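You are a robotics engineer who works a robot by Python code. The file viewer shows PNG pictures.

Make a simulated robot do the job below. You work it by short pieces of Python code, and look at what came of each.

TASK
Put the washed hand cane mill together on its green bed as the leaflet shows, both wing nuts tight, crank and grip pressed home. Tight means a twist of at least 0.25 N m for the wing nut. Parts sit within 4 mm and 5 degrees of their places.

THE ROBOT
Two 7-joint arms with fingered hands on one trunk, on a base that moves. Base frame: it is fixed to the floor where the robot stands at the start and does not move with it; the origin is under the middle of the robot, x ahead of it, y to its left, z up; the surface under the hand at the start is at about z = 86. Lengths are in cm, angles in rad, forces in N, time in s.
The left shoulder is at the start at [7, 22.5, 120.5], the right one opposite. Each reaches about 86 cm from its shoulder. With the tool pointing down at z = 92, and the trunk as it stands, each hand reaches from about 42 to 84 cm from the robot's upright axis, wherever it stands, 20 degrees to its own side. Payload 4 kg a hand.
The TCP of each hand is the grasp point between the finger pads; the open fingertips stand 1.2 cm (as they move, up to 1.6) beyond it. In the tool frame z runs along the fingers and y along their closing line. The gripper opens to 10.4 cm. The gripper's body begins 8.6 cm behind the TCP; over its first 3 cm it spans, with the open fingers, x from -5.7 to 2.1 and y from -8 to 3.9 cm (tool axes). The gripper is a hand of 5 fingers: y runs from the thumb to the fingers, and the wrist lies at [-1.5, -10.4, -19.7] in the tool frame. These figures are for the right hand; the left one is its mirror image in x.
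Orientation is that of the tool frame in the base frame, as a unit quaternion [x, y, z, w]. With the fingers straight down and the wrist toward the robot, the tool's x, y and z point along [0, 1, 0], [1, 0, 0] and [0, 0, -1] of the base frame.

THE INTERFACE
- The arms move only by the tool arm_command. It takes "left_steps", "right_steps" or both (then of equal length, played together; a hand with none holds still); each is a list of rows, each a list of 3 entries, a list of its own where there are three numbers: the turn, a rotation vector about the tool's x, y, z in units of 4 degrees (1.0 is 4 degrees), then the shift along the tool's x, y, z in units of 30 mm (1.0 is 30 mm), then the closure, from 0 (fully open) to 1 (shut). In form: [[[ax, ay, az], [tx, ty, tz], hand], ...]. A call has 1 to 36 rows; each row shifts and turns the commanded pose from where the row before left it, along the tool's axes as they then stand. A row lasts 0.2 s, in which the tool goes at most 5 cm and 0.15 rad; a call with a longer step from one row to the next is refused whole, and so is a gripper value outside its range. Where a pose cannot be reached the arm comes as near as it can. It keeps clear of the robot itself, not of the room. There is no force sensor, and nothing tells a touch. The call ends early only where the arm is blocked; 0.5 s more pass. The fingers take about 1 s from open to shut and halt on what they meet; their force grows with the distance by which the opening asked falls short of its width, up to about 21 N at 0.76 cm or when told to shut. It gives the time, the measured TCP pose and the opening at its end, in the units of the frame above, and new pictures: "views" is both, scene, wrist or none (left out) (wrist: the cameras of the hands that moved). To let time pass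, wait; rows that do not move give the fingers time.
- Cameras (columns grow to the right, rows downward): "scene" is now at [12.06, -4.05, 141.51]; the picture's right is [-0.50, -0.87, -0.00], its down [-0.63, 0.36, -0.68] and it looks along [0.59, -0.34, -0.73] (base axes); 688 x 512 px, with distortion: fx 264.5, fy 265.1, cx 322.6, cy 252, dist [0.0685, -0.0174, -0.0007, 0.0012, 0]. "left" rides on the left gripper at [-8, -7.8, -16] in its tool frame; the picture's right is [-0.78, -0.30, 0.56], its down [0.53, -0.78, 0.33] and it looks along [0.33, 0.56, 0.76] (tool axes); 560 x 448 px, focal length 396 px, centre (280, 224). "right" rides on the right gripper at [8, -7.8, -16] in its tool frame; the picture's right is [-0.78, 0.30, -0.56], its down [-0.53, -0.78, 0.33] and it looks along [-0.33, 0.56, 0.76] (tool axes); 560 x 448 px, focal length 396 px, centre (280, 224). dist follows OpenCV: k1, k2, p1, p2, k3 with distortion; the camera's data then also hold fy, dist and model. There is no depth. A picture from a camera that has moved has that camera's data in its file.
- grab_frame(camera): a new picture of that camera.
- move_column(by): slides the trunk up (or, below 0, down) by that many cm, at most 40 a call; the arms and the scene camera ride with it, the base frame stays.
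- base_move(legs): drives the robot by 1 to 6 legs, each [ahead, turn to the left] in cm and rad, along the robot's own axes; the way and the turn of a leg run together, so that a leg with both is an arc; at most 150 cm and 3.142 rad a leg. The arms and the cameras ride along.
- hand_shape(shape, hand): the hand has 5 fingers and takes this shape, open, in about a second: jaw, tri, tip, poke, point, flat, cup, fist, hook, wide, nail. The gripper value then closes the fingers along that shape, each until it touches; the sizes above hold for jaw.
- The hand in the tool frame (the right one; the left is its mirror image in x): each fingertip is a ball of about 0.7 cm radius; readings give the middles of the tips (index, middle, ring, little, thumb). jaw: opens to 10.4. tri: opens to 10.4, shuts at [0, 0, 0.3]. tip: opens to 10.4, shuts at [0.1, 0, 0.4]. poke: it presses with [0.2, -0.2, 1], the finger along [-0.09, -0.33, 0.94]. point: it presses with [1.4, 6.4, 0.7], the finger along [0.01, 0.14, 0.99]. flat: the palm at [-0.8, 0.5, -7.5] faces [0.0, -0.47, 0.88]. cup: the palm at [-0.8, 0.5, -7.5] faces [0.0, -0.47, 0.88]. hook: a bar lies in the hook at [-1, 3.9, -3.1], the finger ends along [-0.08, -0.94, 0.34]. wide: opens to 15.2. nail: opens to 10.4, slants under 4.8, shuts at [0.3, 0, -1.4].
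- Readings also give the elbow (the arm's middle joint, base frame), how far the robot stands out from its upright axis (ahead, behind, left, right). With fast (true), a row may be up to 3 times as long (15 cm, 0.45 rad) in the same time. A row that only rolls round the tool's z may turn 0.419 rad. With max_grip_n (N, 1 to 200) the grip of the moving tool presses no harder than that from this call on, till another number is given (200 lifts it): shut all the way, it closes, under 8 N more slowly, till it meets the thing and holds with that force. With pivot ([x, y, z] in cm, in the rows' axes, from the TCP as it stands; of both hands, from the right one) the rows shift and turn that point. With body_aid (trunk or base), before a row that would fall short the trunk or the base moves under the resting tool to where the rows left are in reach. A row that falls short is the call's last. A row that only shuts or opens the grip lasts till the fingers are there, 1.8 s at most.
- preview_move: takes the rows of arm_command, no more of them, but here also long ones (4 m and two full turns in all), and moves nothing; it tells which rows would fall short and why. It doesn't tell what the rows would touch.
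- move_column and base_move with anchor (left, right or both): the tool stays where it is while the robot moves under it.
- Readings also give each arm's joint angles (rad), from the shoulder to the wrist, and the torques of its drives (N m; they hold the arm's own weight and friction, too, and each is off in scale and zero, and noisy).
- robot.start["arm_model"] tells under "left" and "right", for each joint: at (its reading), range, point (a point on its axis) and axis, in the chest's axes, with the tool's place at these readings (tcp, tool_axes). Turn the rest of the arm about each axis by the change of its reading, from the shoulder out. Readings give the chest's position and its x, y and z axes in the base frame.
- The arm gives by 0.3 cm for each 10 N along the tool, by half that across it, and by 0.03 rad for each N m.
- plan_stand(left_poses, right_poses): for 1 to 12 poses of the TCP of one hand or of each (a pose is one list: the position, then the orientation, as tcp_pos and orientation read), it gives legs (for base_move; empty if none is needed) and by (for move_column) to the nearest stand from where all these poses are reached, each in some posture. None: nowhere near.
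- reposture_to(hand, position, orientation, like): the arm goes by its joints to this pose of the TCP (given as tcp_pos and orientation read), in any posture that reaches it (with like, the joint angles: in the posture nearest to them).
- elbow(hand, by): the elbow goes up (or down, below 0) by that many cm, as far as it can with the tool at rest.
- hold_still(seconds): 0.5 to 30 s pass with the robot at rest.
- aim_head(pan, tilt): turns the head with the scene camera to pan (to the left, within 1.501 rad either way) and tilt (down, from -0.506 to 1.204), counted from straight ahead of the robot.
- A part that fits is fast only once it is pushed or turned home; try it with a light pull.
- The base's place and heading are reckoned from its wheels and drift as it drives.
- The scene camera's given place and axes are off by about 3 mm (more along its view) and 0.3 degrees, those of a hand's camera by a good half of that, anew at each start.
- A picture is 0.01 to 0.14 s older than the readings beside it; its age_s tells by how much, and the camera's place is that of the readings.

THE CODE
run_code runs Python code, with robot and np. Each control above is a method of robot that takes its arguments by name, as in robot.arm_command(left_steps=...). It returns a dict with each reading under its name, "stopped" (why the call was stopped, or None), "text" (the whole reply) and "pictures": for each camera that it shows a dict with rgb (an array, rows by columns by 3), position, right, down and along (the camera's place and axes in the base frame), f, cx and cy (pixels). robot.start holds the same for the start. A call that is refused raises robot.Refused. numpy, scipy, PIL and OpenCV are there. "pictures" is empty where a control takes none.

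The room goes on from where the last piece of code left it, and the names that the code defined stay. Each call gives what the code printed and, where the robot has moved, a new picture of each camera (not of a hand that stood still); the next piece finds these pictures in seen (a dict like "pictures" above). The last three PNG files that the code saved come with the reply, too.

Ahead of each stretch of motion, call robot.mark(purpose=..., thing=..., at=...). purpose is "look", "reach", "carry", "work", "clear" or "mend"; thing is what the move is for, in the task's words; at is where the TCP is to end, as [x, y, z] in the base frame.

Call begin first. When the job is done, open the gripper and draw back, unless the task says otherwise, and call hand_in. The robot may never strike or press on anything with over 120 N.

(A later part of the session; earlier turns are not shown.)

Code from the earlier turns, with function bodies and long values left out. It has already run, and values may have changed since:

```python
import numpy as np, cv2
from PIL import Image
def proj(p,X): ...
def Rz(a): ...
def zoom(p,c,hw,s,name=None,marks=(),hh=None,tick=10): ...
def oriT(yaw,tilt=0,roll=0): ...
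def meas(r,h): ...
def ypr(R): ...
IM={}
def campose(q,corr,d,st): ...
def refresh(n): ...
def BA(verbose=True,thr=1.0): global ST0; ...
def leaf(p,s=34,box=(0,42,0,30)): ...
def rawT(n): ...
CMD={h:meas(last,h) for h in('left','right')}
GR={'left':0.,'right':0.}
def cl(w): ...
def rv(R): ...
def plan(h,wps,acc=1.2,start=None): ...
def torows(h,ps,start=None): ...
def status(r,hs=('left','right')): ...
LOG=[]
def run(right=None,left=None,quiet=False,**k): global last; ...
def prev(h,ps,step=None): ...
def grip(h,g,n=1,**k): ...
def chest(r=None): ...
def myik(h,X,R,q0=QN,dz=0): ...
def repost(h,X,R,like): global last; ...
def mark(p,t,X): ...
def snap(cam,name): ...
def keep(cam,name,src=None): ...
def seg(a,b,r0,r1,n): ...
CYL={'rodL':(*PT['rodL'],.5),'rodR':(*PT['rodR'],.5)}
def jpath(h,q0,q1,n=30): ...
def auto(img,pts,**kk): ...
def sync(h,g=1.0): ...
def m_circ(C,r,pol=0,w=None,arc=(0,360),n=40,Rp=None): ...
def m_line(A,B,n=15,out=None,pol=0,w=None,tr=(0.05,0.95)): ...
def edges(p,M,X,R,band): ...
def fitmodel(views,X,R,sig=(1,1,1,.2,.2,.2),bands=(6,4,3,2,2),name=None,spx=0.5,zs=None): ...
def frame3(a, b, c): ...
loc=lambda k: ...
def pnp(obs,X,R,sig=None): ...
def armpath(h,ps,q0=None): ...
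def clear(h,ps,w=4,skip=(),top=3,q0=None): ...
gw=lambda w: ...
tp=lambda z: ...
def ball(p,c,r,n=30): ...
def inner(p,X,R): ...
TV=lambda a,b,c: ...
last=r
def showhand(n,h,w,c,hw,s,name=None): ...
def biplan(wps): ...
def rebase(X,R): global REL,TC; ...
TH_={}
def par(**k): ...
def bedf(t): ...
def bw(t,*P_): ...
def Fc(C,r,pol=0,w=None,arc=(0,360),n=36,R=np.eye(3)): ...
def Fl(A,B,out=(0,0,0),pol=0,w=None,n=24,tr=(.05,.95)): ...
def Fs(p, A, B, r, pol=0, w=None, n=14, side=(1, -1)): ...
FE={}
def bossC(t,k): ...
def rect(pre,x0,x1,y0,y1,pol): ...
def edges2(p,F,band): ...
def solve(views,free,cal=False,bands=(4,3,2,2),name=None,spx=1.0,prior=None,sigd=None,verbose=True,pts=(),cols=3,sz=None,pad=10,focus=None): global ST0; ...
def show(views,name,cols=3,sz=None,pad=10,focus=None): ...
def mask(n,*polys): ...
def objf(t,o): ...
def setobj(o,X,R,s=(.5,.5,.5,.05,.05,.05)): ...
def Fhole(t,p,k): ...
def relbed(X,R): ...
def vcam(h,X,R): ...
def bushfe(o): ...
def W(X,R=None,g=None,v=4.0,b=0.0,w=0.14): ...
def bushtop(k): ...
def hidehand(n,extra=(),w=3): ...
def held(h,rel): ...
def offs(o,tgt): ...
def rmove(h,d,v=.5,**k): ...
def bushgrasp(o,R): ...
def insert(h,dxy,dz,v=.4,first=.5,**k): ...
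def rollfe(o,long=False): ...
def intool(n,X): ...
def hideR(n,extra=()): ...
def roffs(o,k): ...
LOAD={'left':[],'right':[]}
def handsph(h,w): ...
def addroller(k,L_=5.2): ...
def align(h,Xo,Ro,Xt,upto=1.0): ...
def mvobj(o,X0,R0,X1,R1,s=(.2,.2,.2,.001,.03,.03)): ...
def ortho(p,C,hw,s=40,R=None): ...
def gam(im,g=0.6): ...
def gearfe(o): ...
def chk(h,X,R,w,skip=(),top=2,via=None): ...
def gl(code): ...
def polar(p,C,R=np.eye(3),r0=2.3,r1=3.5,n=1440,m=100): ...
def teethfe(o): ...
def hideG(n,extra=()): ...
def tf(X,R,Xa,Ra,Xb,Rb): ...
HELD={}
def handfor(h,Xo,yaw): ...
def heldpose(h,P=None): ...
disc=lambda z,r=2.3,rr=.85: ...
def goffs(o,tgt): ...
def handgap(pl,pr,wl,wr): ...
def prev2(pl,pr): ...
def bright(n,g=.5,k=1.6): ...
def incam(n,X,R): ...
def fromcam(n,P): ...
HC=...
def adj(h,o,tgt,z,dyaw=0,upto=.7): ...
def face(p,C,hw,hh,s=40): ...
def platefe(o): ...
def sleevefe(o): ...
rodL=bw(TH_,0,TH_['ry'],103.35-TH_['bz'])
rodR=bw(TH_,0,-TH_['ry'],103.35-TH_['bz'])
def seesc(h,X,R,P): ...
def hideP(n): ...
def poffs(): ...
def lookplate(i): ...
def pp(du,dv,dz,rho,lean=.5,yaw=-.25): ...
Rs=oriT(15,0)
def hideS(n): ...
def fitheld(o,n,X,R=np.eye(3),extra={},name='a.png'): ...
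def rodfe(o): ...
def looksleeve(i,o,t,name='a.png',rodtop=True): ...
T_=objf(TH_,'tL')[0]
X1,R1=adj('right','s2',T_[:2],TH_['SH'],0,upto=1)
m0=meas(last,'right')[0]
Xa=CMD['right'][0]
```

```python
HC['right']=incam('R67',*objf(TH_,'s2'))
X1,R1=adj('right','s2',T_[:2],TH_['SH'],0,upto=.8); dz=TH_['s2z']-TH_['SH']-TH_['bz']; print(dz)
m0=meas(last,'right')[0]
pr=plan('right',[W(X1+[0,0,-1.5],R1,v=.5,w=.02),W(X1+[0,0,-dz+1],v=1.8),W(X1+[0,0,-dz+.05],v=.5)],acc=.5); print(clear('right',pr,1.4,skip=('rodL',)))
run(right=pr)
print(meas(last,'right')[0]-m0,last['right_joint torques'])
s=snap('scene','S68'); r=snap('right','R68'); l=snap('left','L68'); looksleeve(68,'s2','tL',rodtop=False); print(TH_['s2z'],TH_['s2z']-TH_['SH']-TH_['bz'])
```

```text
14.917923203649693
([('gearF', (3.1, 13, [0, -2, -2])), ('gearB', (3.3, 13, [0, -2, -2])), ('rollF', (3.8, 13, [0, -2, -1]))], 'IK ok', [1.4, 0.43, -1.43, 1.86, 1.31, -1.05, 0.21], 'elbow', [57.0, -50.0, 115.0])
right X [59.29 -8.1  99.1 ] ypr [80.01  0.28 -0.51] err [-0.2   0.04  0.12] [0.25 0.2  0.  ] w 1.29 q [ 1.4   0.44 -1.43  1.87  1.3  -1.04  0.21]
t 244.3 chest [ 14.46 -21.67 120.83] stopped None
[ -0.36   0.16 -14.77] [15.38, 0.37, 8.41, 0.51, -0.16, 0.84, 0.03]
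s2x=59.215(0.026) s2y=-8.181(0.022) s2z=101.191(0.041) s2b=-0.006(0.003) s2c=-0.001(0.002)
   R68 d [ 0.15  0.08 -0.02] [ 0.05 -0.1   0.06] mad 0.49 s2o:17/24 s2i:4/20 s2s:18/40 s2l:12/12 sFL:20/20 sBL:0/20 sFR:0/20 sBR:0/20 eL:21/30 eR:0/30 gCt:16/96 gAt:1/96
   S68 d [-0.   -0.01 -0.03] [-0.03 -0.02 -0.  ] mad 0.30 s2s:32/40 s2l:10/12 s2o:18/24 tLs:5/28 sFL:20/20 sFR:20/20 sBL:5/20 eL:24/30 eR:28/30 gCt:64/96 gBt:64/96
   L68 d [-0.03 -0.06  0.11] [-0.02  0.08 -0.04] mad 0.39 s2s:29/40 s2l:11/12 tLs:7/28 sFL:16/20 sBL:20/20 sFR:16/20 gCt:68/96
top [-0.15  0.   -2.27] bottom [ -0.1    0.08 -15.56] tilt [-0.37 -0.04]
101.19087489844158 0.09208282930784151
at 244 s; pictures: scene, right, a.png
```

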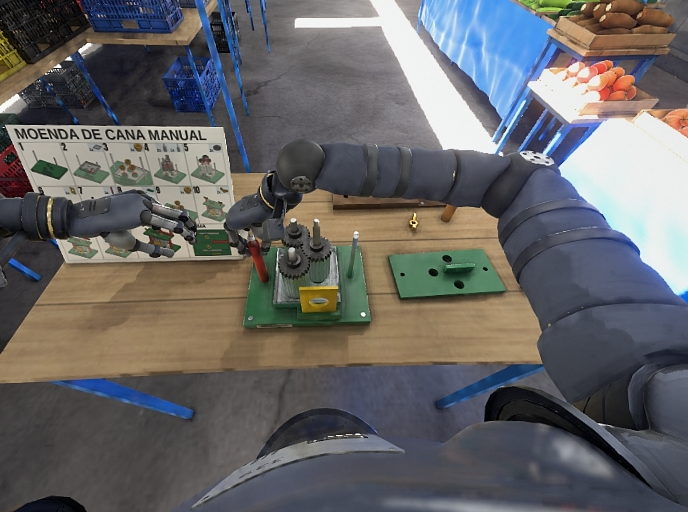

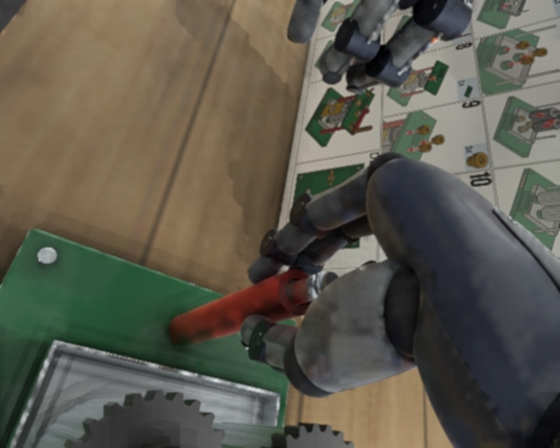

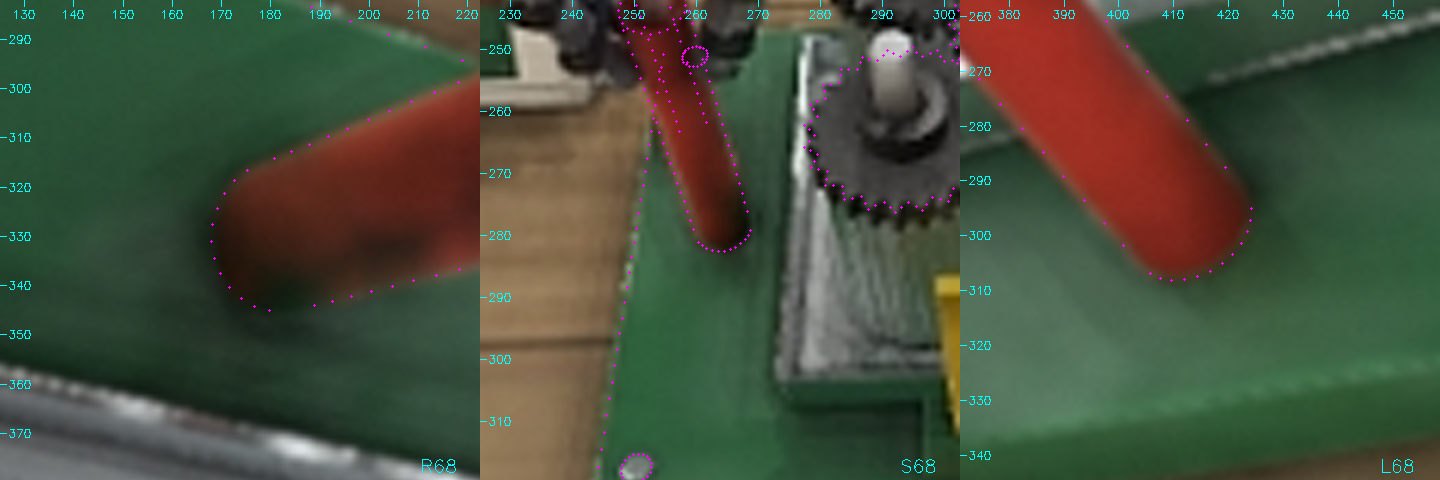

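```python
LOAD['right']=[]; CYL['slL']=(rodL[0],rodL[1],101.1,1.04)
Xa,Ra=CMD['right']; Xs1=objf(TH_,'s1')[0]
Xg=Xs1+[0,0,-1.7]+.1*Rs[:,1]
GRs=GR['right']; GR['right']=cl(3.8)
pr=plan('right',[W(Xa+[0,0,10.5],v=3,b=3),W([72,-26,111],oriT(55),v=4.5,b=8),W(Xg+[-.3,0,7],Rs,cl(4),v=4.5,b=3),W(Xg,v=1.6)])
print(len(pr),clear('right',pr,3.8,top=6)); GR['right']=GRs; prev('right',pr)
mark('clear','red sleeve',Xa+[0,0,10]); grip('right',cl(3.8),quiet=True)
mark('reach','red sleeve',Xg)
run(right=pr)
s=snap('scene','S69'); r=snap('right','R69'); l=snap('left','L69')
hideR('R69'); solve({'R69':['s1o','s1s','s1l']},[],verbose=True); print(intool('R69',objf(TH_,'s1')[0]))
```

```text
22 ([('sl1', (0.7, 21, [0, -3, 0])), ('slL', (0.7, 0, [0, -3, 0])), ('rodL', (1.4, 1, [0, -3, 0])), ('gearF', (2.4, 0, [0, -3, 0])), ('gearB', (2.8, 0, [0, -3, 0])), ('rollF', (3.0, 0, [0, -3, 0]))], 'IK ok', [1.36, 1.01, -1.32, 1.19, 1.39, -0.95, 0.08], 'elbow', [48.0, -66.0, 117.0])
right 22 rows: ['every row is in reach']
right X [ 87.96 -53.81  98.04] ypr [15.28 -0.1   0.24] err [0.06 0.07 0.02] [0.2  0.16 0.28] w 4.04 q [ 1.36  1.01 -1.3   1.19  1.4  -0.96  0.07]
t 250.6 chest [ 14.45 -21.67 120.57] stopped None

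   R69 d [-0.09  0.04  0.03] [ 0.01  0.05 -0.02] mad 0.28 s1o:20/24 s1s:35/40 s1l:12/12
[-0.09 -0.14 -1.77]
at 251 s; pictures: scene, right
```

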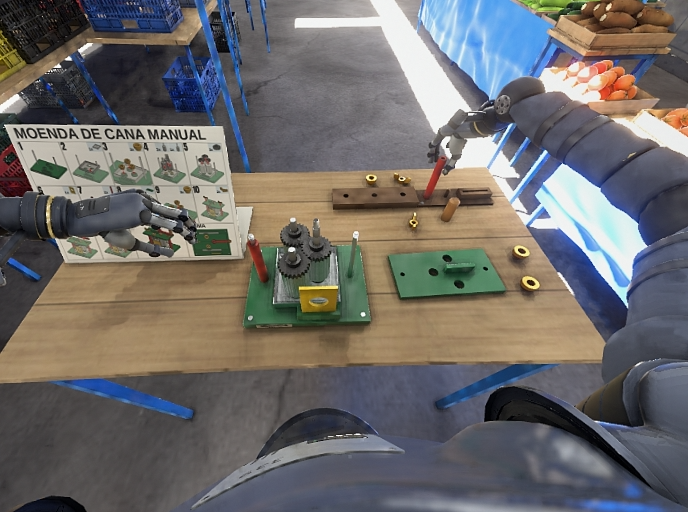

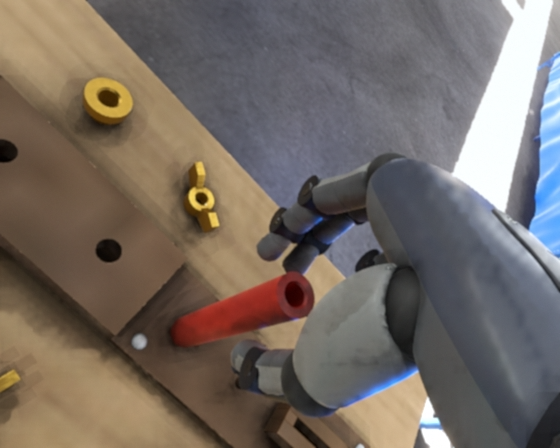

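```python
base_=['sFR','rodR']
solve({'L48':['tRe','tRs','sFR','eR','r3t','r1t'],'L55':['tRe','tRs','sBR','gBt','gCt'],'L53':['tRe','tRs','sBR','sBL','gBt','gCt'],'S69':['tRs','sFL','sFR','sBL','eL','eR'],'L69':['tRe','sFL','sBL','sFR','gCt']},['tRx','tRy','tRz','Te'],name='a.png',focus=['tRe'],pad=12,cols=5)
TR_=objf(TH_,'tR')[0]; print(TR_-rodR)
CYL.pop('sl1'); LOAD['right']=seg((0,-.1,-.8),(0,-.1,10.5),1.04,1.04,12)
Xt,Rt=IM['R69']['tool']; HELD['right']=(np.array([0,0.0,-1.75]),Rt.T); HC['right']=incam('R69',*objf(TH_,'s1'))
XR,RR_=handfor('right',TR_+[0,0,.6+TH_['SH']],48); print(XR,ypr(RR_))
Xa=CMD['right'][0]; GRs=GR['right']; GR['right']=1.0
pr=plan('right',[W(Xa+[0,0,3.2],v=1.2),W(Xa+[-1,1,9],v=2.5,b=3),W([68,-35,118.5],oriT(40),v=4,b=6),W(XR+[.4,-.3,1.8],RR_,v=3,b=1.5),W(XR,v=1)],acc=.8)
GR['right']=GRs
print(len(pr),clear('right',pr,1.5,top=6)); prev('right',pr)
```

```text
tRx=59.534(0.022) tRy=-28.137(0.034) tRz=103.428(0.041) Te=0.422(0.010)
   L48 d [-0.07 -0.02  0.02] [-0.03  0.09 -0.02] mad 0.22 tRe:14/16 tRs:25/28 sFR:20/20 eR:22/30 r3t:22/48 r1t:31/48
   L55 d [-0.06  0.02  0.1 ] [ 0.    0.02 -0.04] mad 0.27 tRe:13/16 tRs:28/28 sBR:20/20 gBt:74/96 gCt:66/96
   L53 d [-0.01 -0.1   0.03] [0.01 0.07 0.13] mad 0.27 tRe:13/16 tRs:28/28 sBR:20/20 sBL:20/20 gBt:68/96 gCt:69/96
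   S69 d [ 0.01 -0.01 -0.01] [-0.01 -0.01 -0.  ] mad 0.21 tRs:25/28 sFL:20/20 sFR:20/20 sBL:10/20 eL:25/30 eR:29/30
   L69 d [-0.04 -0.07  0.12] [-0.01  0.09 -0.04] mad 0.34 tRe:6/16 sFL:20/20 sBL:20/20 sFR:18/20 gCt:64/96
[ 0.01 -0.05  0.08]
[ 59.53 -28.13 115.56] [48.   -0.1   0.24]
20 ([('rodR', (0.7, 19, [0, 0, 10])), ('shaftR', (5.8, 19, [0, 0, 10])), ('gearR', (6.1, 19, [0, 0, 10])), ('grip', (6.4, 4, [0, 0, 10])), ('hubR', (6.5, 19, [0, 0, 10])), ('rollR', (7.3, 19, [0, 0, 10]))], 'IK ok', [1.69, 0.98, -1.17, 2.2, 1.58, -1.39, 0.6], 'elbow', [49.0, -65.0, 124.0])
right 20 rows: ['every row is in reach']
at 251 s; pictures: scene, a.png
```

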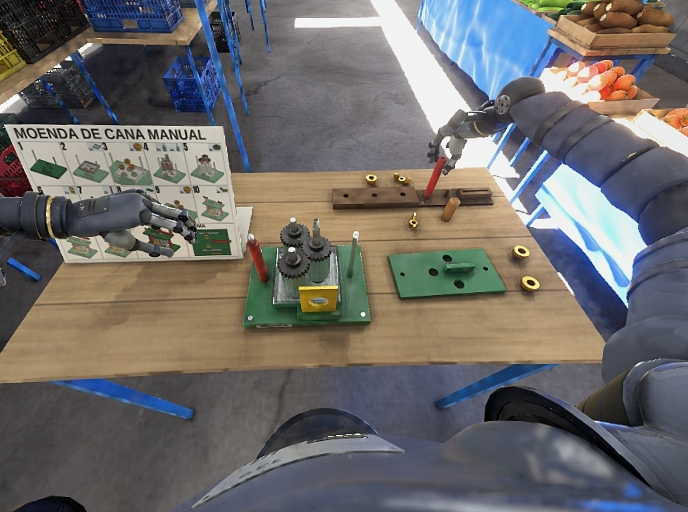

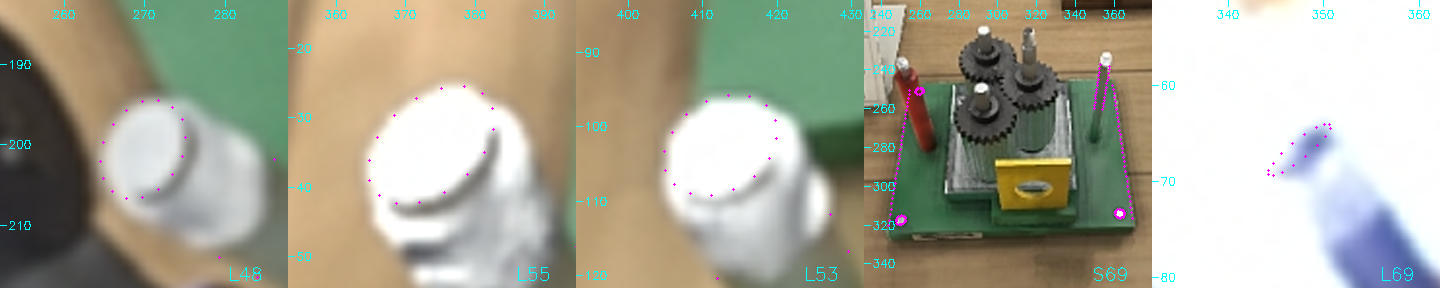

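```python
grip('right',1.0,max_grip_n=9,quiet=True)
mark('carry','red sleeve',[rodR[0],rodR[1],99.4])
run(right=pr)
s=snap('scene','S70'); r=snap('right','R70'); l=snap('left','L70')
looksleeve(70,'s1','tR',rodtop=False)
```

```text
right X [ 59.44 -28.08 115.79] ypr [48.12  0.    0.41] err [-0.08  0.05  0.23] [0.2  0.06 0.12] w 1.28 q [ 1.7   0.98 -1.17  2.2   1.59 -1.39  0.6 ]
t 256.8 chest [ 14.53 -21.75 120.34] stopped None
s1x=59.323(0.038) s1y=-28.161(0.025) s1z=117.799(0.039) s1b=0.006(0.003) s1c=0.004(0.002)
   R70 d [ 0.04  0.05 -0.07] [ 0.04 -0.09  0.09] mad 0.36 s1o:13/24 s1i:12/20 s1s:25/40 s1l:11/12 sFL:0/20 sBL:20/20 sFR:20/20 sBR:17/20 eL:21/30 eR:26/30 gCt:79/96 gAt:55/96
   S70 d [-0.01 -0.02 -0.03] [-0.02 -0.01  0.04] mad 0.25 s1s:32/40 s1l:10/12 s1o:6/24 tRs:24/28 sFL:20/20 sFR:20/20 sBL:9/20 eL:24/30 eR:29/30 gCt:56/96 gBt:70/96
   L70 d [-0.03 -0.08  0.14] [ 0.    0.08 -0.06] mad 0.32 s1s:16/40 s1l:10/12 tRs:23/28 sFL:19/20 sBL:20/20 sFR:18/20 gCt:69/96
top [-0.21 -0.02 14.37] bottom [-0.31 -0.02  1.09] tilt [0.33 0.24]
at 257 s; pictures: scene, right, a.png
```

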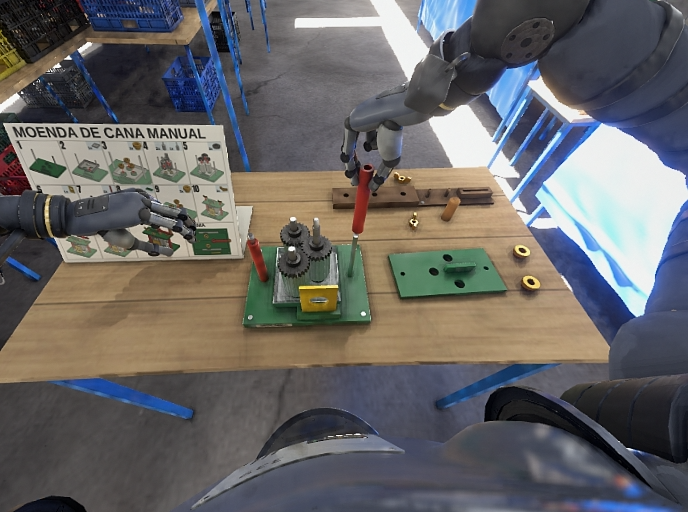

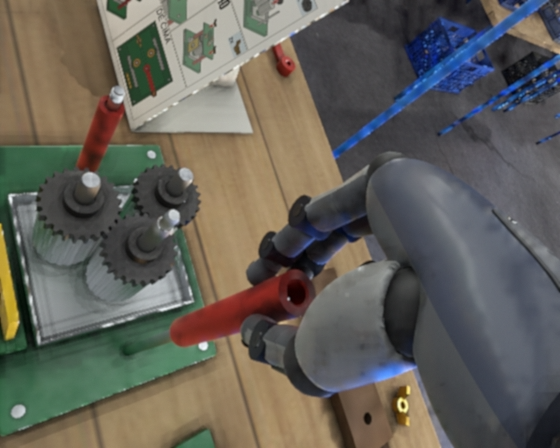

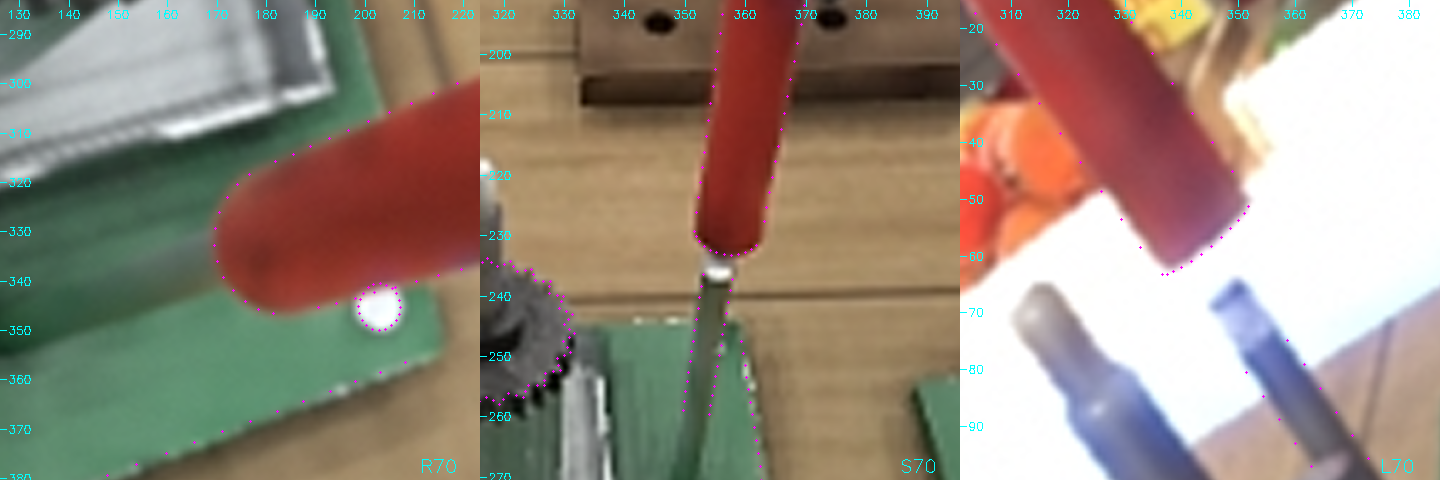

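```python
HC['right']=incam('R70',*objf(TH_,'s1'))
m0=meas(last,'right')[0]; Xa=CMD['right'][0]
run(right=plan('right',[W(Xa+[.29,.02,-.7],v=.35),W(Xa+[.29,.02,-1.7],v=.3)]))
print(meas(last,'right')[0]-m0,last['right_joint torques'],LOG[-2]['right_joint torques'])
s=snap('scene','S71'); r=snap('right','R71'); l=snap('left','L71'); looksleeve(71,'s1','tR',rodtop=False)
```

```text
right X [ 59.88 -27.99 113.96] ypr [48.12 -0.09  0.35] err [0.06 0.12 0.1 ] [0.08 0.08 0.12] w 1.28 q [ 1.67  0.99 -1.19  2.21  1.54 -1.36  0.59]
t 258.2 chest [ 14.53 -21.77 120.34] stopped None
[ 0.43  0.09 -1.83] [11.56, 0.3, 7.18, -2.2, -0.39, 0.7, 0.05] [11.29, -0.11, 6.98, -2.51, -0.38, 0.73, 0.03]
s1x=59.755(0.036) s1y=-28.148(0.024) s1z=116.027(0.038) s1b=0.008(0.003) s1c=0.009(0.002)
   R71 d [ 0.03 -0.07 -0.15] [ 0.01  0.02 -0.06] mad 0.32 s1o:15/24 s1i:15/20 s1s:30/40 s1l:12/12 sFL:0/20 sBL:20/20 sFR:20/20 sBR:20/20 eL:20/30 eR:30/30 gCt:71/96 gAt:50/96
   S71 d [-0.01 -0.02 -0.04] [-0.01 -0.01  0.05] mad 0.25 s1s:34/40 s1l:12/12 s1o:11/24 tRs:27/28 sFL:20/20 sFR:20/20 sBL:9/20 eL:24/30 eR:27/30 gCt:53/96 gBt:65/96
   L71 d [-0.04 -0.08  0.13] [-0.01  0.08 -0.07] mad 0.34 s1s:15/40 s1l:8/12 tRs:20/28 sFL:19/20 sBL:20/20 sFR:18/20 gCt:66/96
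top [ 0.22 -0.01 12.6 ] bottom [ 0.06  0.03 -0.68] tilt [0.47 0.52]
at 258 s; pictures: scene, right, a.png
```

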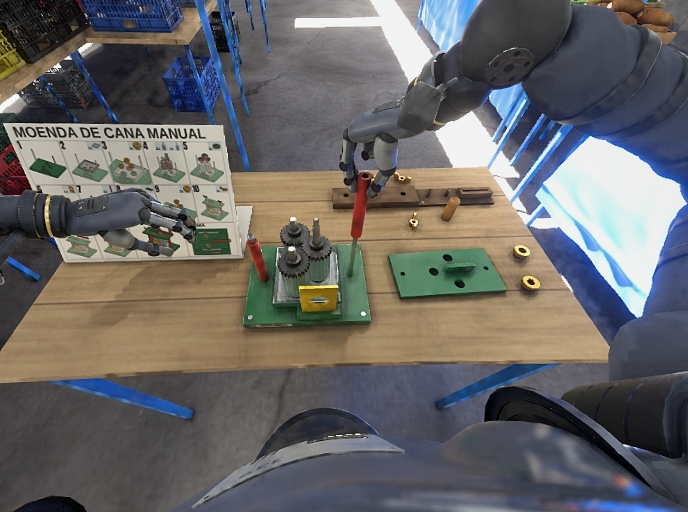

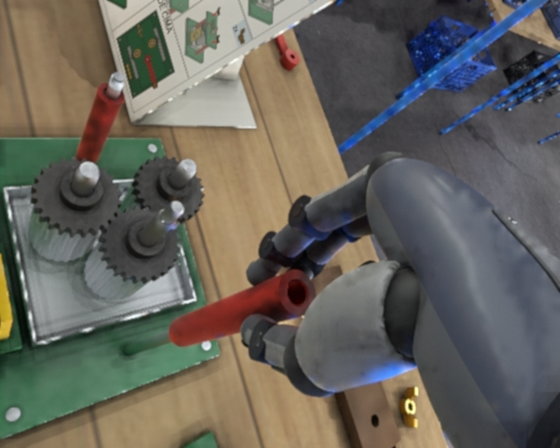

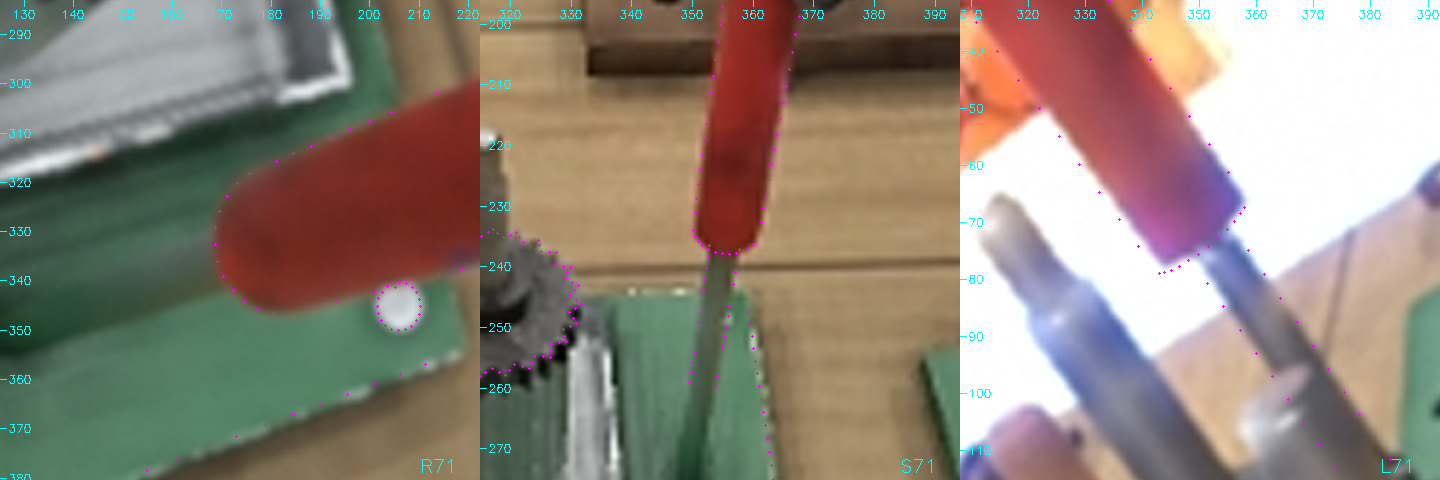

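```python
HC['right']=incam('R71',*objf(TH_,'s1'))
X1,R1=adj('right','s1',TR_[:2],TH_['SH'],0,upto=.8); dz=TH_['s1z']-TH_['SH']-TH_['bz']; print(dz)
m0=meas(last,'right')[0]
pr=plan('right',[W(X1+[0,0,-1.5],R1,v=.5,w=.02),W(X1+[0,0,-dz+1],v=1.8),W(X1+[0,0,-dz+.05],v=.5)],acc=.5); print(clear('right',pr,1.4,skip=('rodR',)))
run(right=pr)
print(meas(last,'right')[0]-m0,last['right_joint torques'])
s=snap('scene','S72'); r=snap('right','R72'); l=snap('left','L72'); looksleeve(72,'s1','tR',rodtop=False); print(TH_['s1z'],TH_['s1z']-TH_['SH']-TH_['bz'])
```

```text
14.928439726493849
([('gearR', (1.4, 13, [1, 2, -1])), ('rollR', (2.2, 13, [1, 2, 0])), ('hubR', (2.6, 13, [1, 4, -3]))], 'IK ok', [1.35, 1.06, -1.39, 2.33, 1.1, -1.11, 0.66], 'elbow', [47.0, -67.0, 117.0])
right X [ 59.6  -28.09  99.25] ypr [48.03  0.13 -0.19] err [-0.05  0.03  0.26] [0.03 0.07 0.03] w 1.33 q [ 1.37  1.06 -1.4   2.33  1.11 -1.1   0.67]
t 261.5 chest [ 14.48 -21.75 120.29] stopped None
[ -0.28  -0.09 -14.71] [9.9, 2.07, 6.33, 0.35, -0.25, 0.27, 0.02]
s1x=59.447(0.035) s1y=-28.165(0.017) s1z=101.263(0.048) s1b=-0.003(0.003) s1c=0.001(0.002)
   R72 d [-0.11  0.02 -0.05] [ 0.05 -0.07  0.05] mad 0.41 s1o:14/24 s1i:4/20 s1s:27/40 s1l:9/12 sFL:0/20 sBL:17/20 sFR:20/20 sBR:2/20 eL:5/30 eR:20/30 gCt:74/96 gAt:42/96
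   S72 d [-0.   -0.02 -0.01] [-0.03  0.    0.02] mad 0.28 s1s:35/40 s1l:12/12 s1o:11/24 tRs:4/28 sFL:20/20 sFR:20/20 sBL:9/20 eL:24/30 eR:23/30 gCt:58/96 gBt:64/96
   L72 d [-0.04 -0.05  0.11] [-0.04  0.04 -0.08] mad 0.32 s1s:15/40 s1l:3/12 tRs:14/28 sFL:20/20 sBL:20/20 sFR:16/20 gCt:67/96
top [-0.09 -0.03 -2.17] bottom [ -0.06   0.   -15.45] tilt [-0.19  0.04]
101.26317490919638 0.16438284006264325
at 261 s; pictures: scene, right, a.png
```

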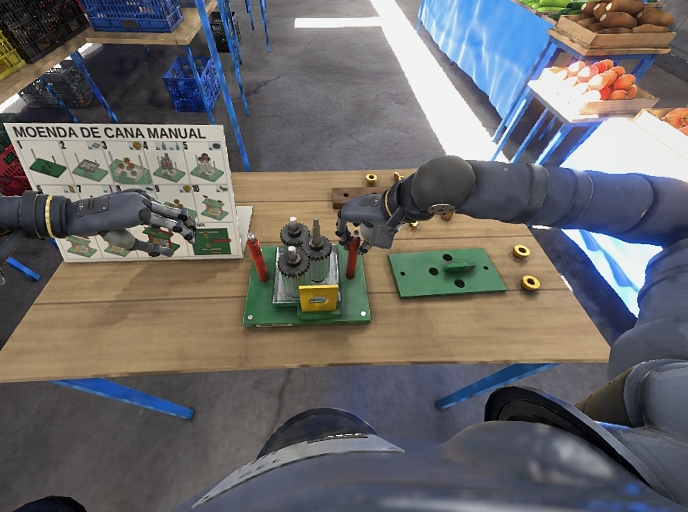

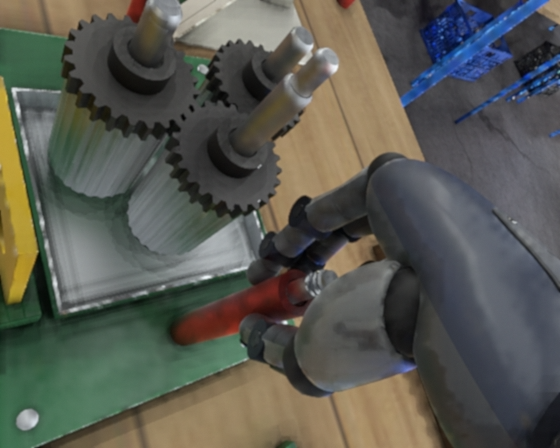

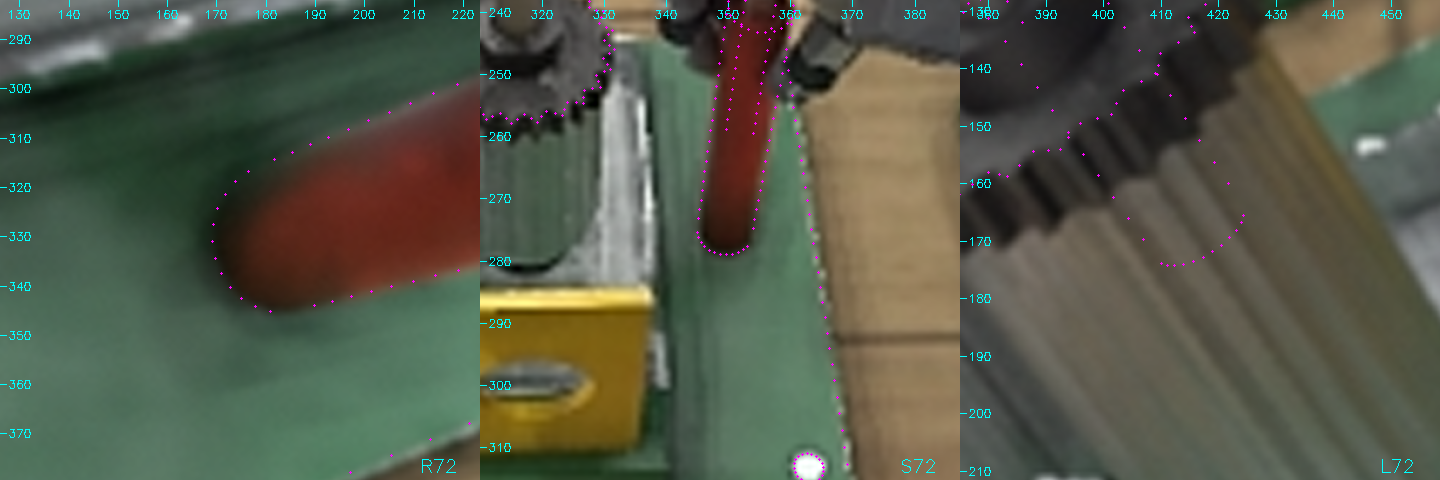

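```python
Image.fromarray(np.hstack([gam(ortho(IM[n],(60.8,-51,87.13),14,24),.7) for n in('L47','S69')])).save('a.png')
Image.fromarray(np.hstack([gam(zoom(IM['L48'],(285,100),60,6),.7),gam(zoom(IM['S69'],(455,272),36,10),.7)])).save('b.png')
cand=[]
for n,p in IM.items():
    X=np.array([61,-54,88.]); d=X-p['position']
    if d@p['along']>0 and p.get('cam')!='scene':
        uv=proj(p,X)
        if 0<uv[0]<560 and 0<uv[1]<448: cand.append((n,round(np.linalg.norm(d)),uv.round().astype(int).tolist()))
print(cand)
```

```text
[('R2', 51, [97, 346]), ('L47', 57, [286, 111]), ('L48', 55, [269, 96]), ('L49', 51, [241, 70]), ('L56', 76, [414, 82]), ('L57', 75, [414, 82]), ('L58', 75, [413, 83]), ('L59', 76, [414, 83]), ('L60', 76, [414, 83]), ('L61', 76, [414, 82]), ('L62', 76, [413, 83]), ('L63', 76, [413, 82]), ('L64', 76, [413, 82]), ('L65', 76, [414, 83]), ('L66', 76, [414, 83]), ('L67', 76, [414, 83]), ('L68', 76, [414, 83]), ('L69', 76, [414, 83]), ('L70', 76, [414, 82]), ('L71', 76, [414, 82]), ('L72', 76, [413, 83])]
at 261 s; pictures: a.png, b.png
```

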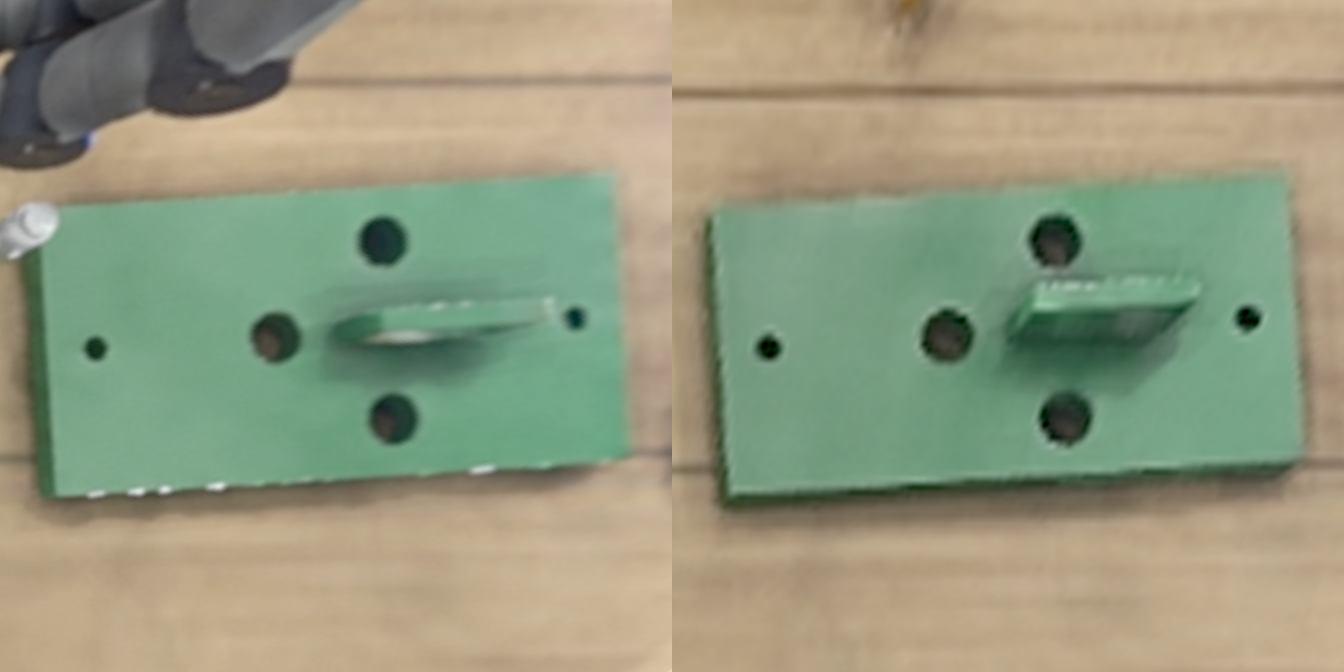

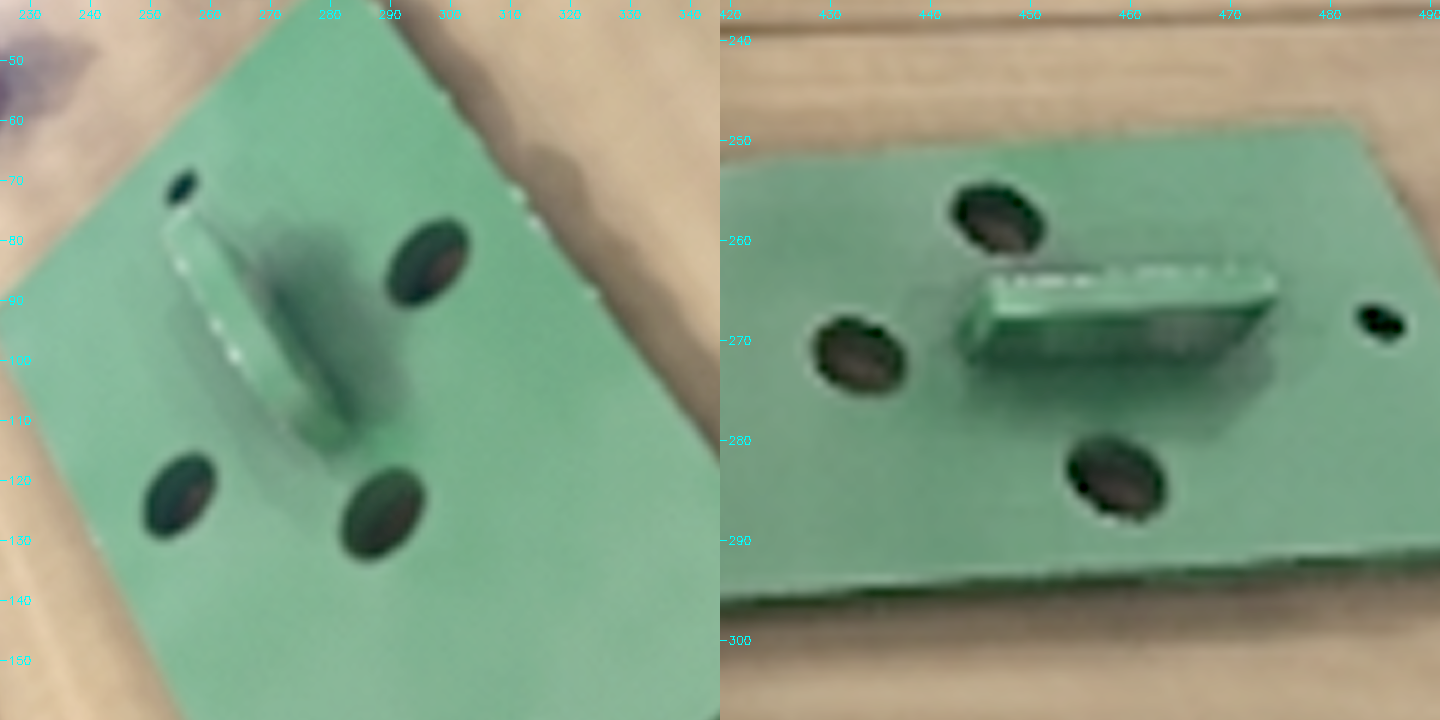

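```python
par(Qx=(6.0,.2),Qy=(12.0,.2),Qt=(1.2,.1),Qr=(1.08,.1),Qs=(.53,.1),Qy0=(9.95,.1),Qb=(3.68,.1),Qy1=(2.19,.1),Qy2=(-2.5,.1),Qh=(2.2,.5),Qw=(.5,.2),Qa=(0.,.5),Qe=(6.3,.5))
def topfe(o):
    def P(t,x,y,z=0): X,R=objf(t,o); return X+R@np.array([x,y,z])
    Rm=lambda t:objf(t,o)[1]
    for k,f in dict(hL=lambda t:(0,t['Qy0'],t['Qs']),hR=lambda t:(0,-t['Qy0'],t['Qs']),hB=lambda t:(t['Qb'],t['Qy1'],t['Qr']),hF=lambda t:(-t['Qb'],t['Qy1'],t['Qr']),hD=lambda t:(0,t['Qy2'],t['Qr'])).items():
        FE[o+k]=lambda t,p,f=f:Fc(P(t,*f(t)[:2]),f(t)[2],R=Rm(t),n=20)
    def edge(t,p,ax,sg,low):
        X,R=objf(t,o); d=R.T@(p['position']-X); e=(t['Qx'],t['Qy']); z=-t['Qt'] if low else 0
        return Fl(P(t,sg*e[0],-e[1],z),P(t,sg*e[0],e[1],z),n=30) if ax==0 else Fl(P(t,-e[0],sg*e[1],z),P(t,e[0],sg*e[1],z),n=20)
    for k,(ax,sg) in dict(B=(0,1),F=(0,-1),L=(1,1),R=(1,-1)).items():
        FE[o+k]=lambda t,p,ax=ax,sg=sg:edge(t,p,ax,sg,0); FE[o+k+'l']=lambda t,p,ax=ax,sg=sg:edge(t,p,ax,sg,1)
    FE[o+'r1']=lambda t,p:Fl(P(t,t['Qw'],t['Qa'],t['Qh']),P(t,t['Qw'],t['Qe'],t['Qh']),n=12); FE[o+'r2']=lambda t,p:Fl(P(t,-t['Qw'],t['Qa'],t['Qh']),P(t,-t['Qw'],t['Qe'],t['Qh']),n=12)
    FE[o+'r3']=lambda t,p:Fl(P(t,-t['Qw'],t['Qa'],t['Qh']),P(t,t['Qw'],t['Qa'],t['Qh']),n=4,tr=(.25,.75)); FE[o+'r4']=lambda t,p:Fl(P(t,-t['Qw'],t['Qe'],t['Qh']),P(t,t['Qw'],t['Qe'],t['Qh']),n=4,tr=(.25,.75))
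topfe('tp'); setobj('tp',(60.8,-50.9,87.13),Rz(np.radians(183.4)),s=(.3,.3,.1,.03,.001,.001))
H_=['tp'+k for k in('hL','hR','hB','hF','hD')]; E_=['tp'+k for k in 'BFLR']; RB=['tpr1','tpr2','tpr3','tpr4']
hideG('L48'); hideG('L49'); hideG('L47')
V={'L47':H_+E_+RB+['tpRl','sFR','rodR','r2t','r3t'],'L49':H_+E_+RB+['tpRl','sFR','rodR','eR'],'S69':H_+E_+RB+['tpBl','sFL','sFR','eL','eR','gCt'],'L53':['tphR','tphD','tpR','tpRl','tpF','tpB','sBR','sBL','rodR','gCt','gBt'],'R47':['tphR','tpR','tpF','sFR','sBR','sFL','eR']}
solve(V,['tp'+k for k in 'xyza']+['Qx','Qy','Qt','Qr','Qs','Qy0','Qb','Qy1','Qy2','Qh','Qw','Qa','Qe'],bands=(4,3,2,2),name='a.png',focus=['tpB','tpF'],pad=10)
```

```text
tpx=60.873(0.021) tpy=-50.885(0.034) tpz=87.166(0.036) tpa=-3.079(0.001) Qx=6.019(0.011) Qy=12.003(0.023) Qt=1.301(0.034) Qr=1.057(0.012) Qs=0.471(0.011) Qy0=9.974(0.024) Qb=3.694(0.021) Qy1=2.224(0.029) Qy2=-2.474(0.031) Qh=2.253(0.063) Qw=0.496(0.020) Qa=-0.281(0.093) Qe=6.074(0.113)
   L47 d [-0.12 -0.02  0.04] [-0.01  0.18  0.02] mad 0.18 tphL:20/20 tphR:20/20 tphB:20/20 tphF:20/20 tphD:20/20 tpB:26/30 tpF:30/30 tpL:20/20 tpR:19/20 tpr1:8/12 tpr2:12/12 tpr3:4/4 tpr4:4/4 tpRl:13/20 sFR:20/20 rodR:28/28 r2t:35/48 r3t:29/48
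   L49 d [-0.1   0.01 -0.  ] [-0.01  0.19 -0.  ] mad 0.13 tphL:14/20 tphR:20/20 tphB:20/20 tphF:20/20 tphD:20/20 tpB:28/30 tpF:27/30 tpL:20/20 tpR:18/20 tpr1:10/12 tpr2:11/12 tpr3:4/4 tpr4:3/4 tpRl:10/20 sFR:20/20 rodR:19/28 eR:20/30
   S69 d [ 0.   -0.01  0.03] [-0.    0.01 -0.02] mad 0.16 tphL:20/20 tphR:20/20 tphB:20/20 tphF:20/20 tphD:20/20 tpB:30/30 tpF:28/30 tpL:20/20 tpR:20/20 tpr1:12/12 tpr2:11/12 tpr3:4/4 tpr4:1/4 tpBl:2/30 sFL:20/20 sFR:20/20 eL:25/30 eR:29/30 gCt:56/96
   L53 d [ 0.01 -0.09  0.05] [0.02 0.11 0.17] mad 0.25 tphR:20/20 tphD:15/20 tpR:18/20 tpRl:17/20 tpF:16/30 tpB:10/30 sBR:20/20 sBL:20/20 rodR:28/28 gCt:69/96 gBt:69/96
   R47 d [-0.05 -0.02  0.04] [-0.    0.08  0.1 ] mad 0.25 tphR:20/20 tpR:19/20 tpF:9/30 sFR:19/20 sBR:20/20 sFL:15/20 eR:8/30
at 261 s; pictures: a.png
```

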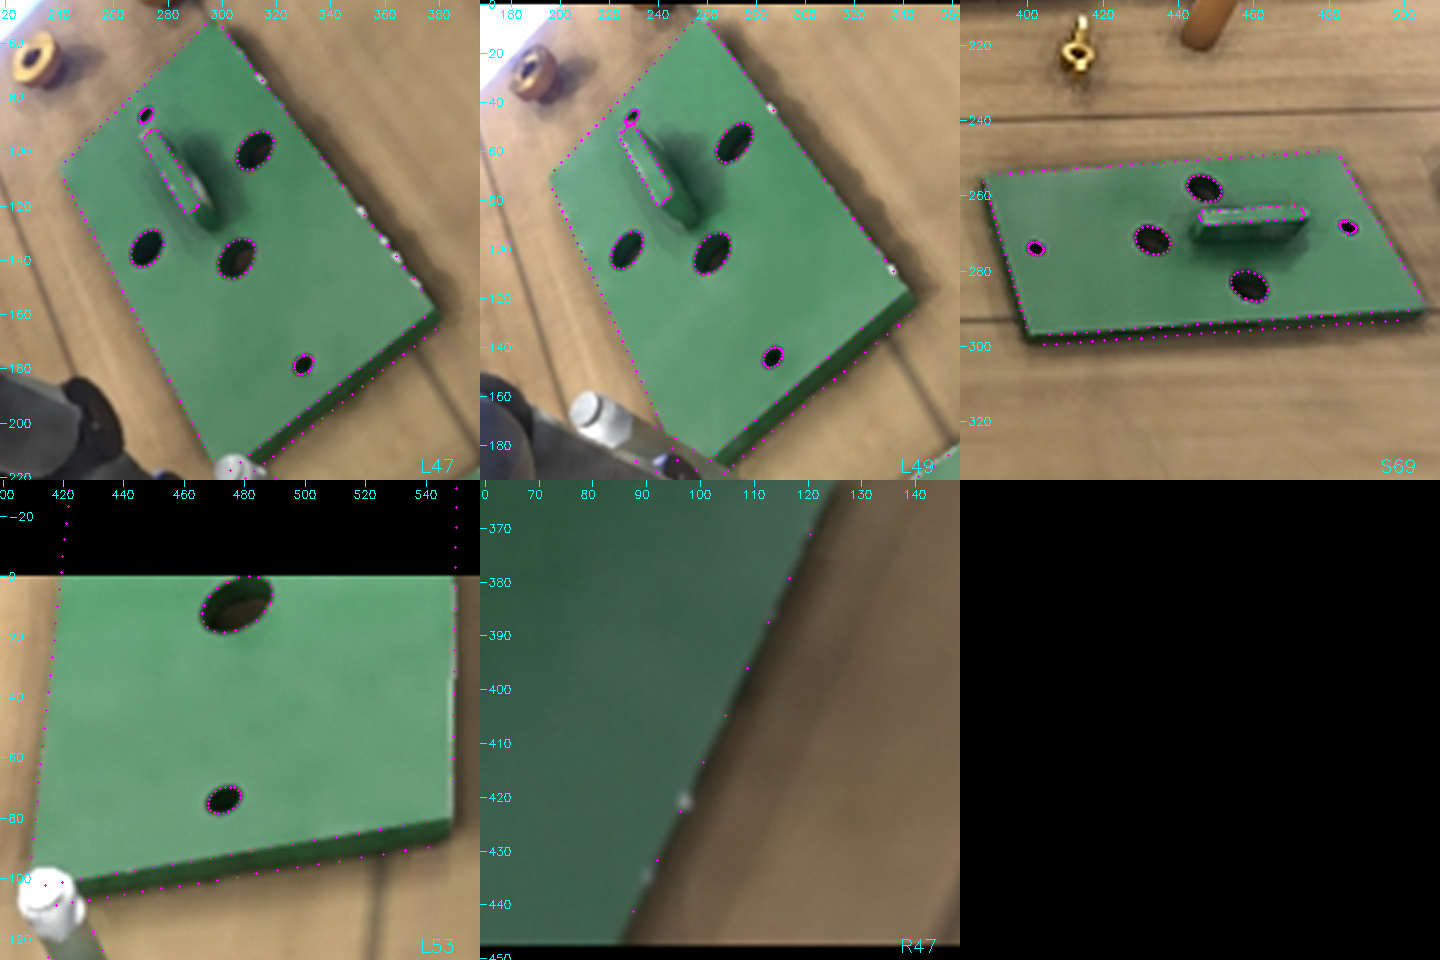

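```python
LOAD['right']=[]; CYL['slR']=(rodR[0],rodR[1],101.1,1.04); TH_['Qt']=1.22
Ctp=objf(TH_,'tp')[0]; Cm=(T_+TR_)/2; yawM=np.degrees(np.arctan2(*(T_-TR_)[[1,0]]))-90; print(Cm,yawM,np.linalg.norm(T_-TR_))
for y0,y1 in((3.6,180.5),(183.6,.5)):
    Xa=CMD['right'][0]
    p1=plan('right',[W(Xa+[0,0,7],v=5),W([Ctp[0],Ctp[1],95],oriT(y0),v=5,w=.2),W([Ctp[0],Ctp[1],87],v=5)])
    p2=plan('right',[W([Ctp[0],Ctp[1],100],v=5),W([62,-45,110],oriT((y0+y1)/2),v=5,w=.2),W([Cm[0],Cm[1],110],oriT(y1),v=5,w=.2),W([Cm[0],Cm[1],102],v=5)],start=p1[-1][:2])
    A=armpath('right',p1+p2); print(y0,[a[1] for a in A].count(False))
    for i in(len(p1)-3,len(p1)-1,len(p1)+len(p2)//2,-4,-1): print('  ',(p1+p2)[i][0].round(0),A[i][0].round(2),A[i][1])
print([j['range'] for j in robot.start['arm_model']['right']['joints']] if 'joints' in robot.start['arm_model']['right'] else robot.start['arm_model']['right'])
```

```text
[ 59.45 -18.16 103.45] 0.49890710624003987 19.95328893742814
3.6 0
   [ 61. -51.  90.] [ 1.17  1.62 -1.58  2.32  0.68 -0.9   1.16] True
   [ 61. -51.  87.] [ 1.11  1.57 -1.64  2.27  0.54 -0.85  1.25] True
   [ 62. -43. 110.] [ 1.5   1.28 -1.2   1.84  2.16 -1.49 -0.92] True
   [ 59. -18. 108.] [ 1.55  0.28 -1.3   1.36  2.16 -1.98 -1.69] True
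   [ 59. -18. 102.] [ 1.45  0.29 -1.35  1.39  2.07 -1.91 -1.75] True
183.6 0
   [ 61. -51.  90.] [ 1.3   1.06 -1.51  1.6   1.83 -1.91 -2.45] True
   [ 61. -51.  87.] [ 1.25  1.04 -1.53  1.56  1.79 -1.85 -2.49] True
   [ 62. -43. 110.] [ 1.85  1.36 -1.59  1.92  2.15 -1.31 -0.76] True
   [ 59. -18. 108.] [ 2.01  0.43 -1.74  2.15  1.3  -1.56  1.88] True
   [ 59. -18. 102.] [ 1.9   0.41 -1.84  2.18  1.14 -1.52  1.97] True
{'at': [0.56043, 2.02266, -0.11886, 2.03436, 1.90363, -1.19677, 0.39218], 'range': [[-1.15192, 2.96706], [-0.40143, 2.56563], [-2.56563, 2.56563], [0.03491, 2.51327], [-2.86234, 2.86234], [-2.00713, 2.00713], [-3.00197, 3.00197]], 'point': [[6.98, -15.48, 0.01], [6.98, -22.48, 0.01], [4.68, -31.38, 3.68], [1.11, -52.27, 13.1], [10.5, -50.39, 16.39], [29.61, -42.89, 21.16], [32.92, -42.89, 16.77]], 'axis': [[0.0, -1.0, 0.0002], [-0.8469, -0.0001, -0.5317], [-0.2322, -0.8995, 0.37], [-0.3745, 0.4338, 0.8195], [0.9068, 0.3559, 0.226], [0.3054, -0.924, 0.2301], [0.602, 0.0001, -0.7985]], 'slides': [False, False, False, False, False, False, False], 'tcp': [40.06, -41.38, 1.44], 'tool_axes': [[-0.0001, 1.0, 0.0001], [1.0, 0.0001, 0.0002], [0.0002, 0.0001, -1.0]]}
at 261 s; pictures: none, as the robot has not moved
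```

```python
Xa,Ra=CMD['right']; Rp=oriT(np.degrees(TH_['tpa'])+180)
GRs=GR['right']; GR['right']=cl(3.6)
Xh=Ctp+0.4*Rp[:,0]+[0,0,7]
pr=plan('right',[W(Xa+[0,0,7.5],v=3,b=2.5),W([61,-45,104],oriT(15),v=4,b=5),W(Xh,Rp,v=3)])
print(len(pr),clear('right',pr,3.6,top=5))
p2=plan('right',[W(Xh+[0,0,-7.5],v=5),W([Ctp[0],Ctp[1],100],v=5),W([62,-45,110],oriT(92),v=5,w=.2),W([Cm[0],Cm[1],110],oriT(180.5),v=5,w=.2),W([Cm[0],Cm[1],101],v=5)],start=pr[-1][:2])
GR['right']=GRs; prev('right',pr+p2)
```

```text
13 ([('slR', (0.7, 0, [0, -2, 0])), ('rodR', (1.3, 1, [0, -2, 0])), ('gearR', (1.4, 0, [1, 3, 0])), ('rollR', (2.1, 0, [1, 2, 0])), ('hubR', (2.6, 0, [1, 3, -1]))], 'IK ok', [1.26, 1.64, -1.53, 2.37, 0.82, -0.99, 1.08], 'elbow', [30.0, -75.0, 121.0])
right 47 rows: ['every row is in reach']
at 261 s; pictures: scene
```

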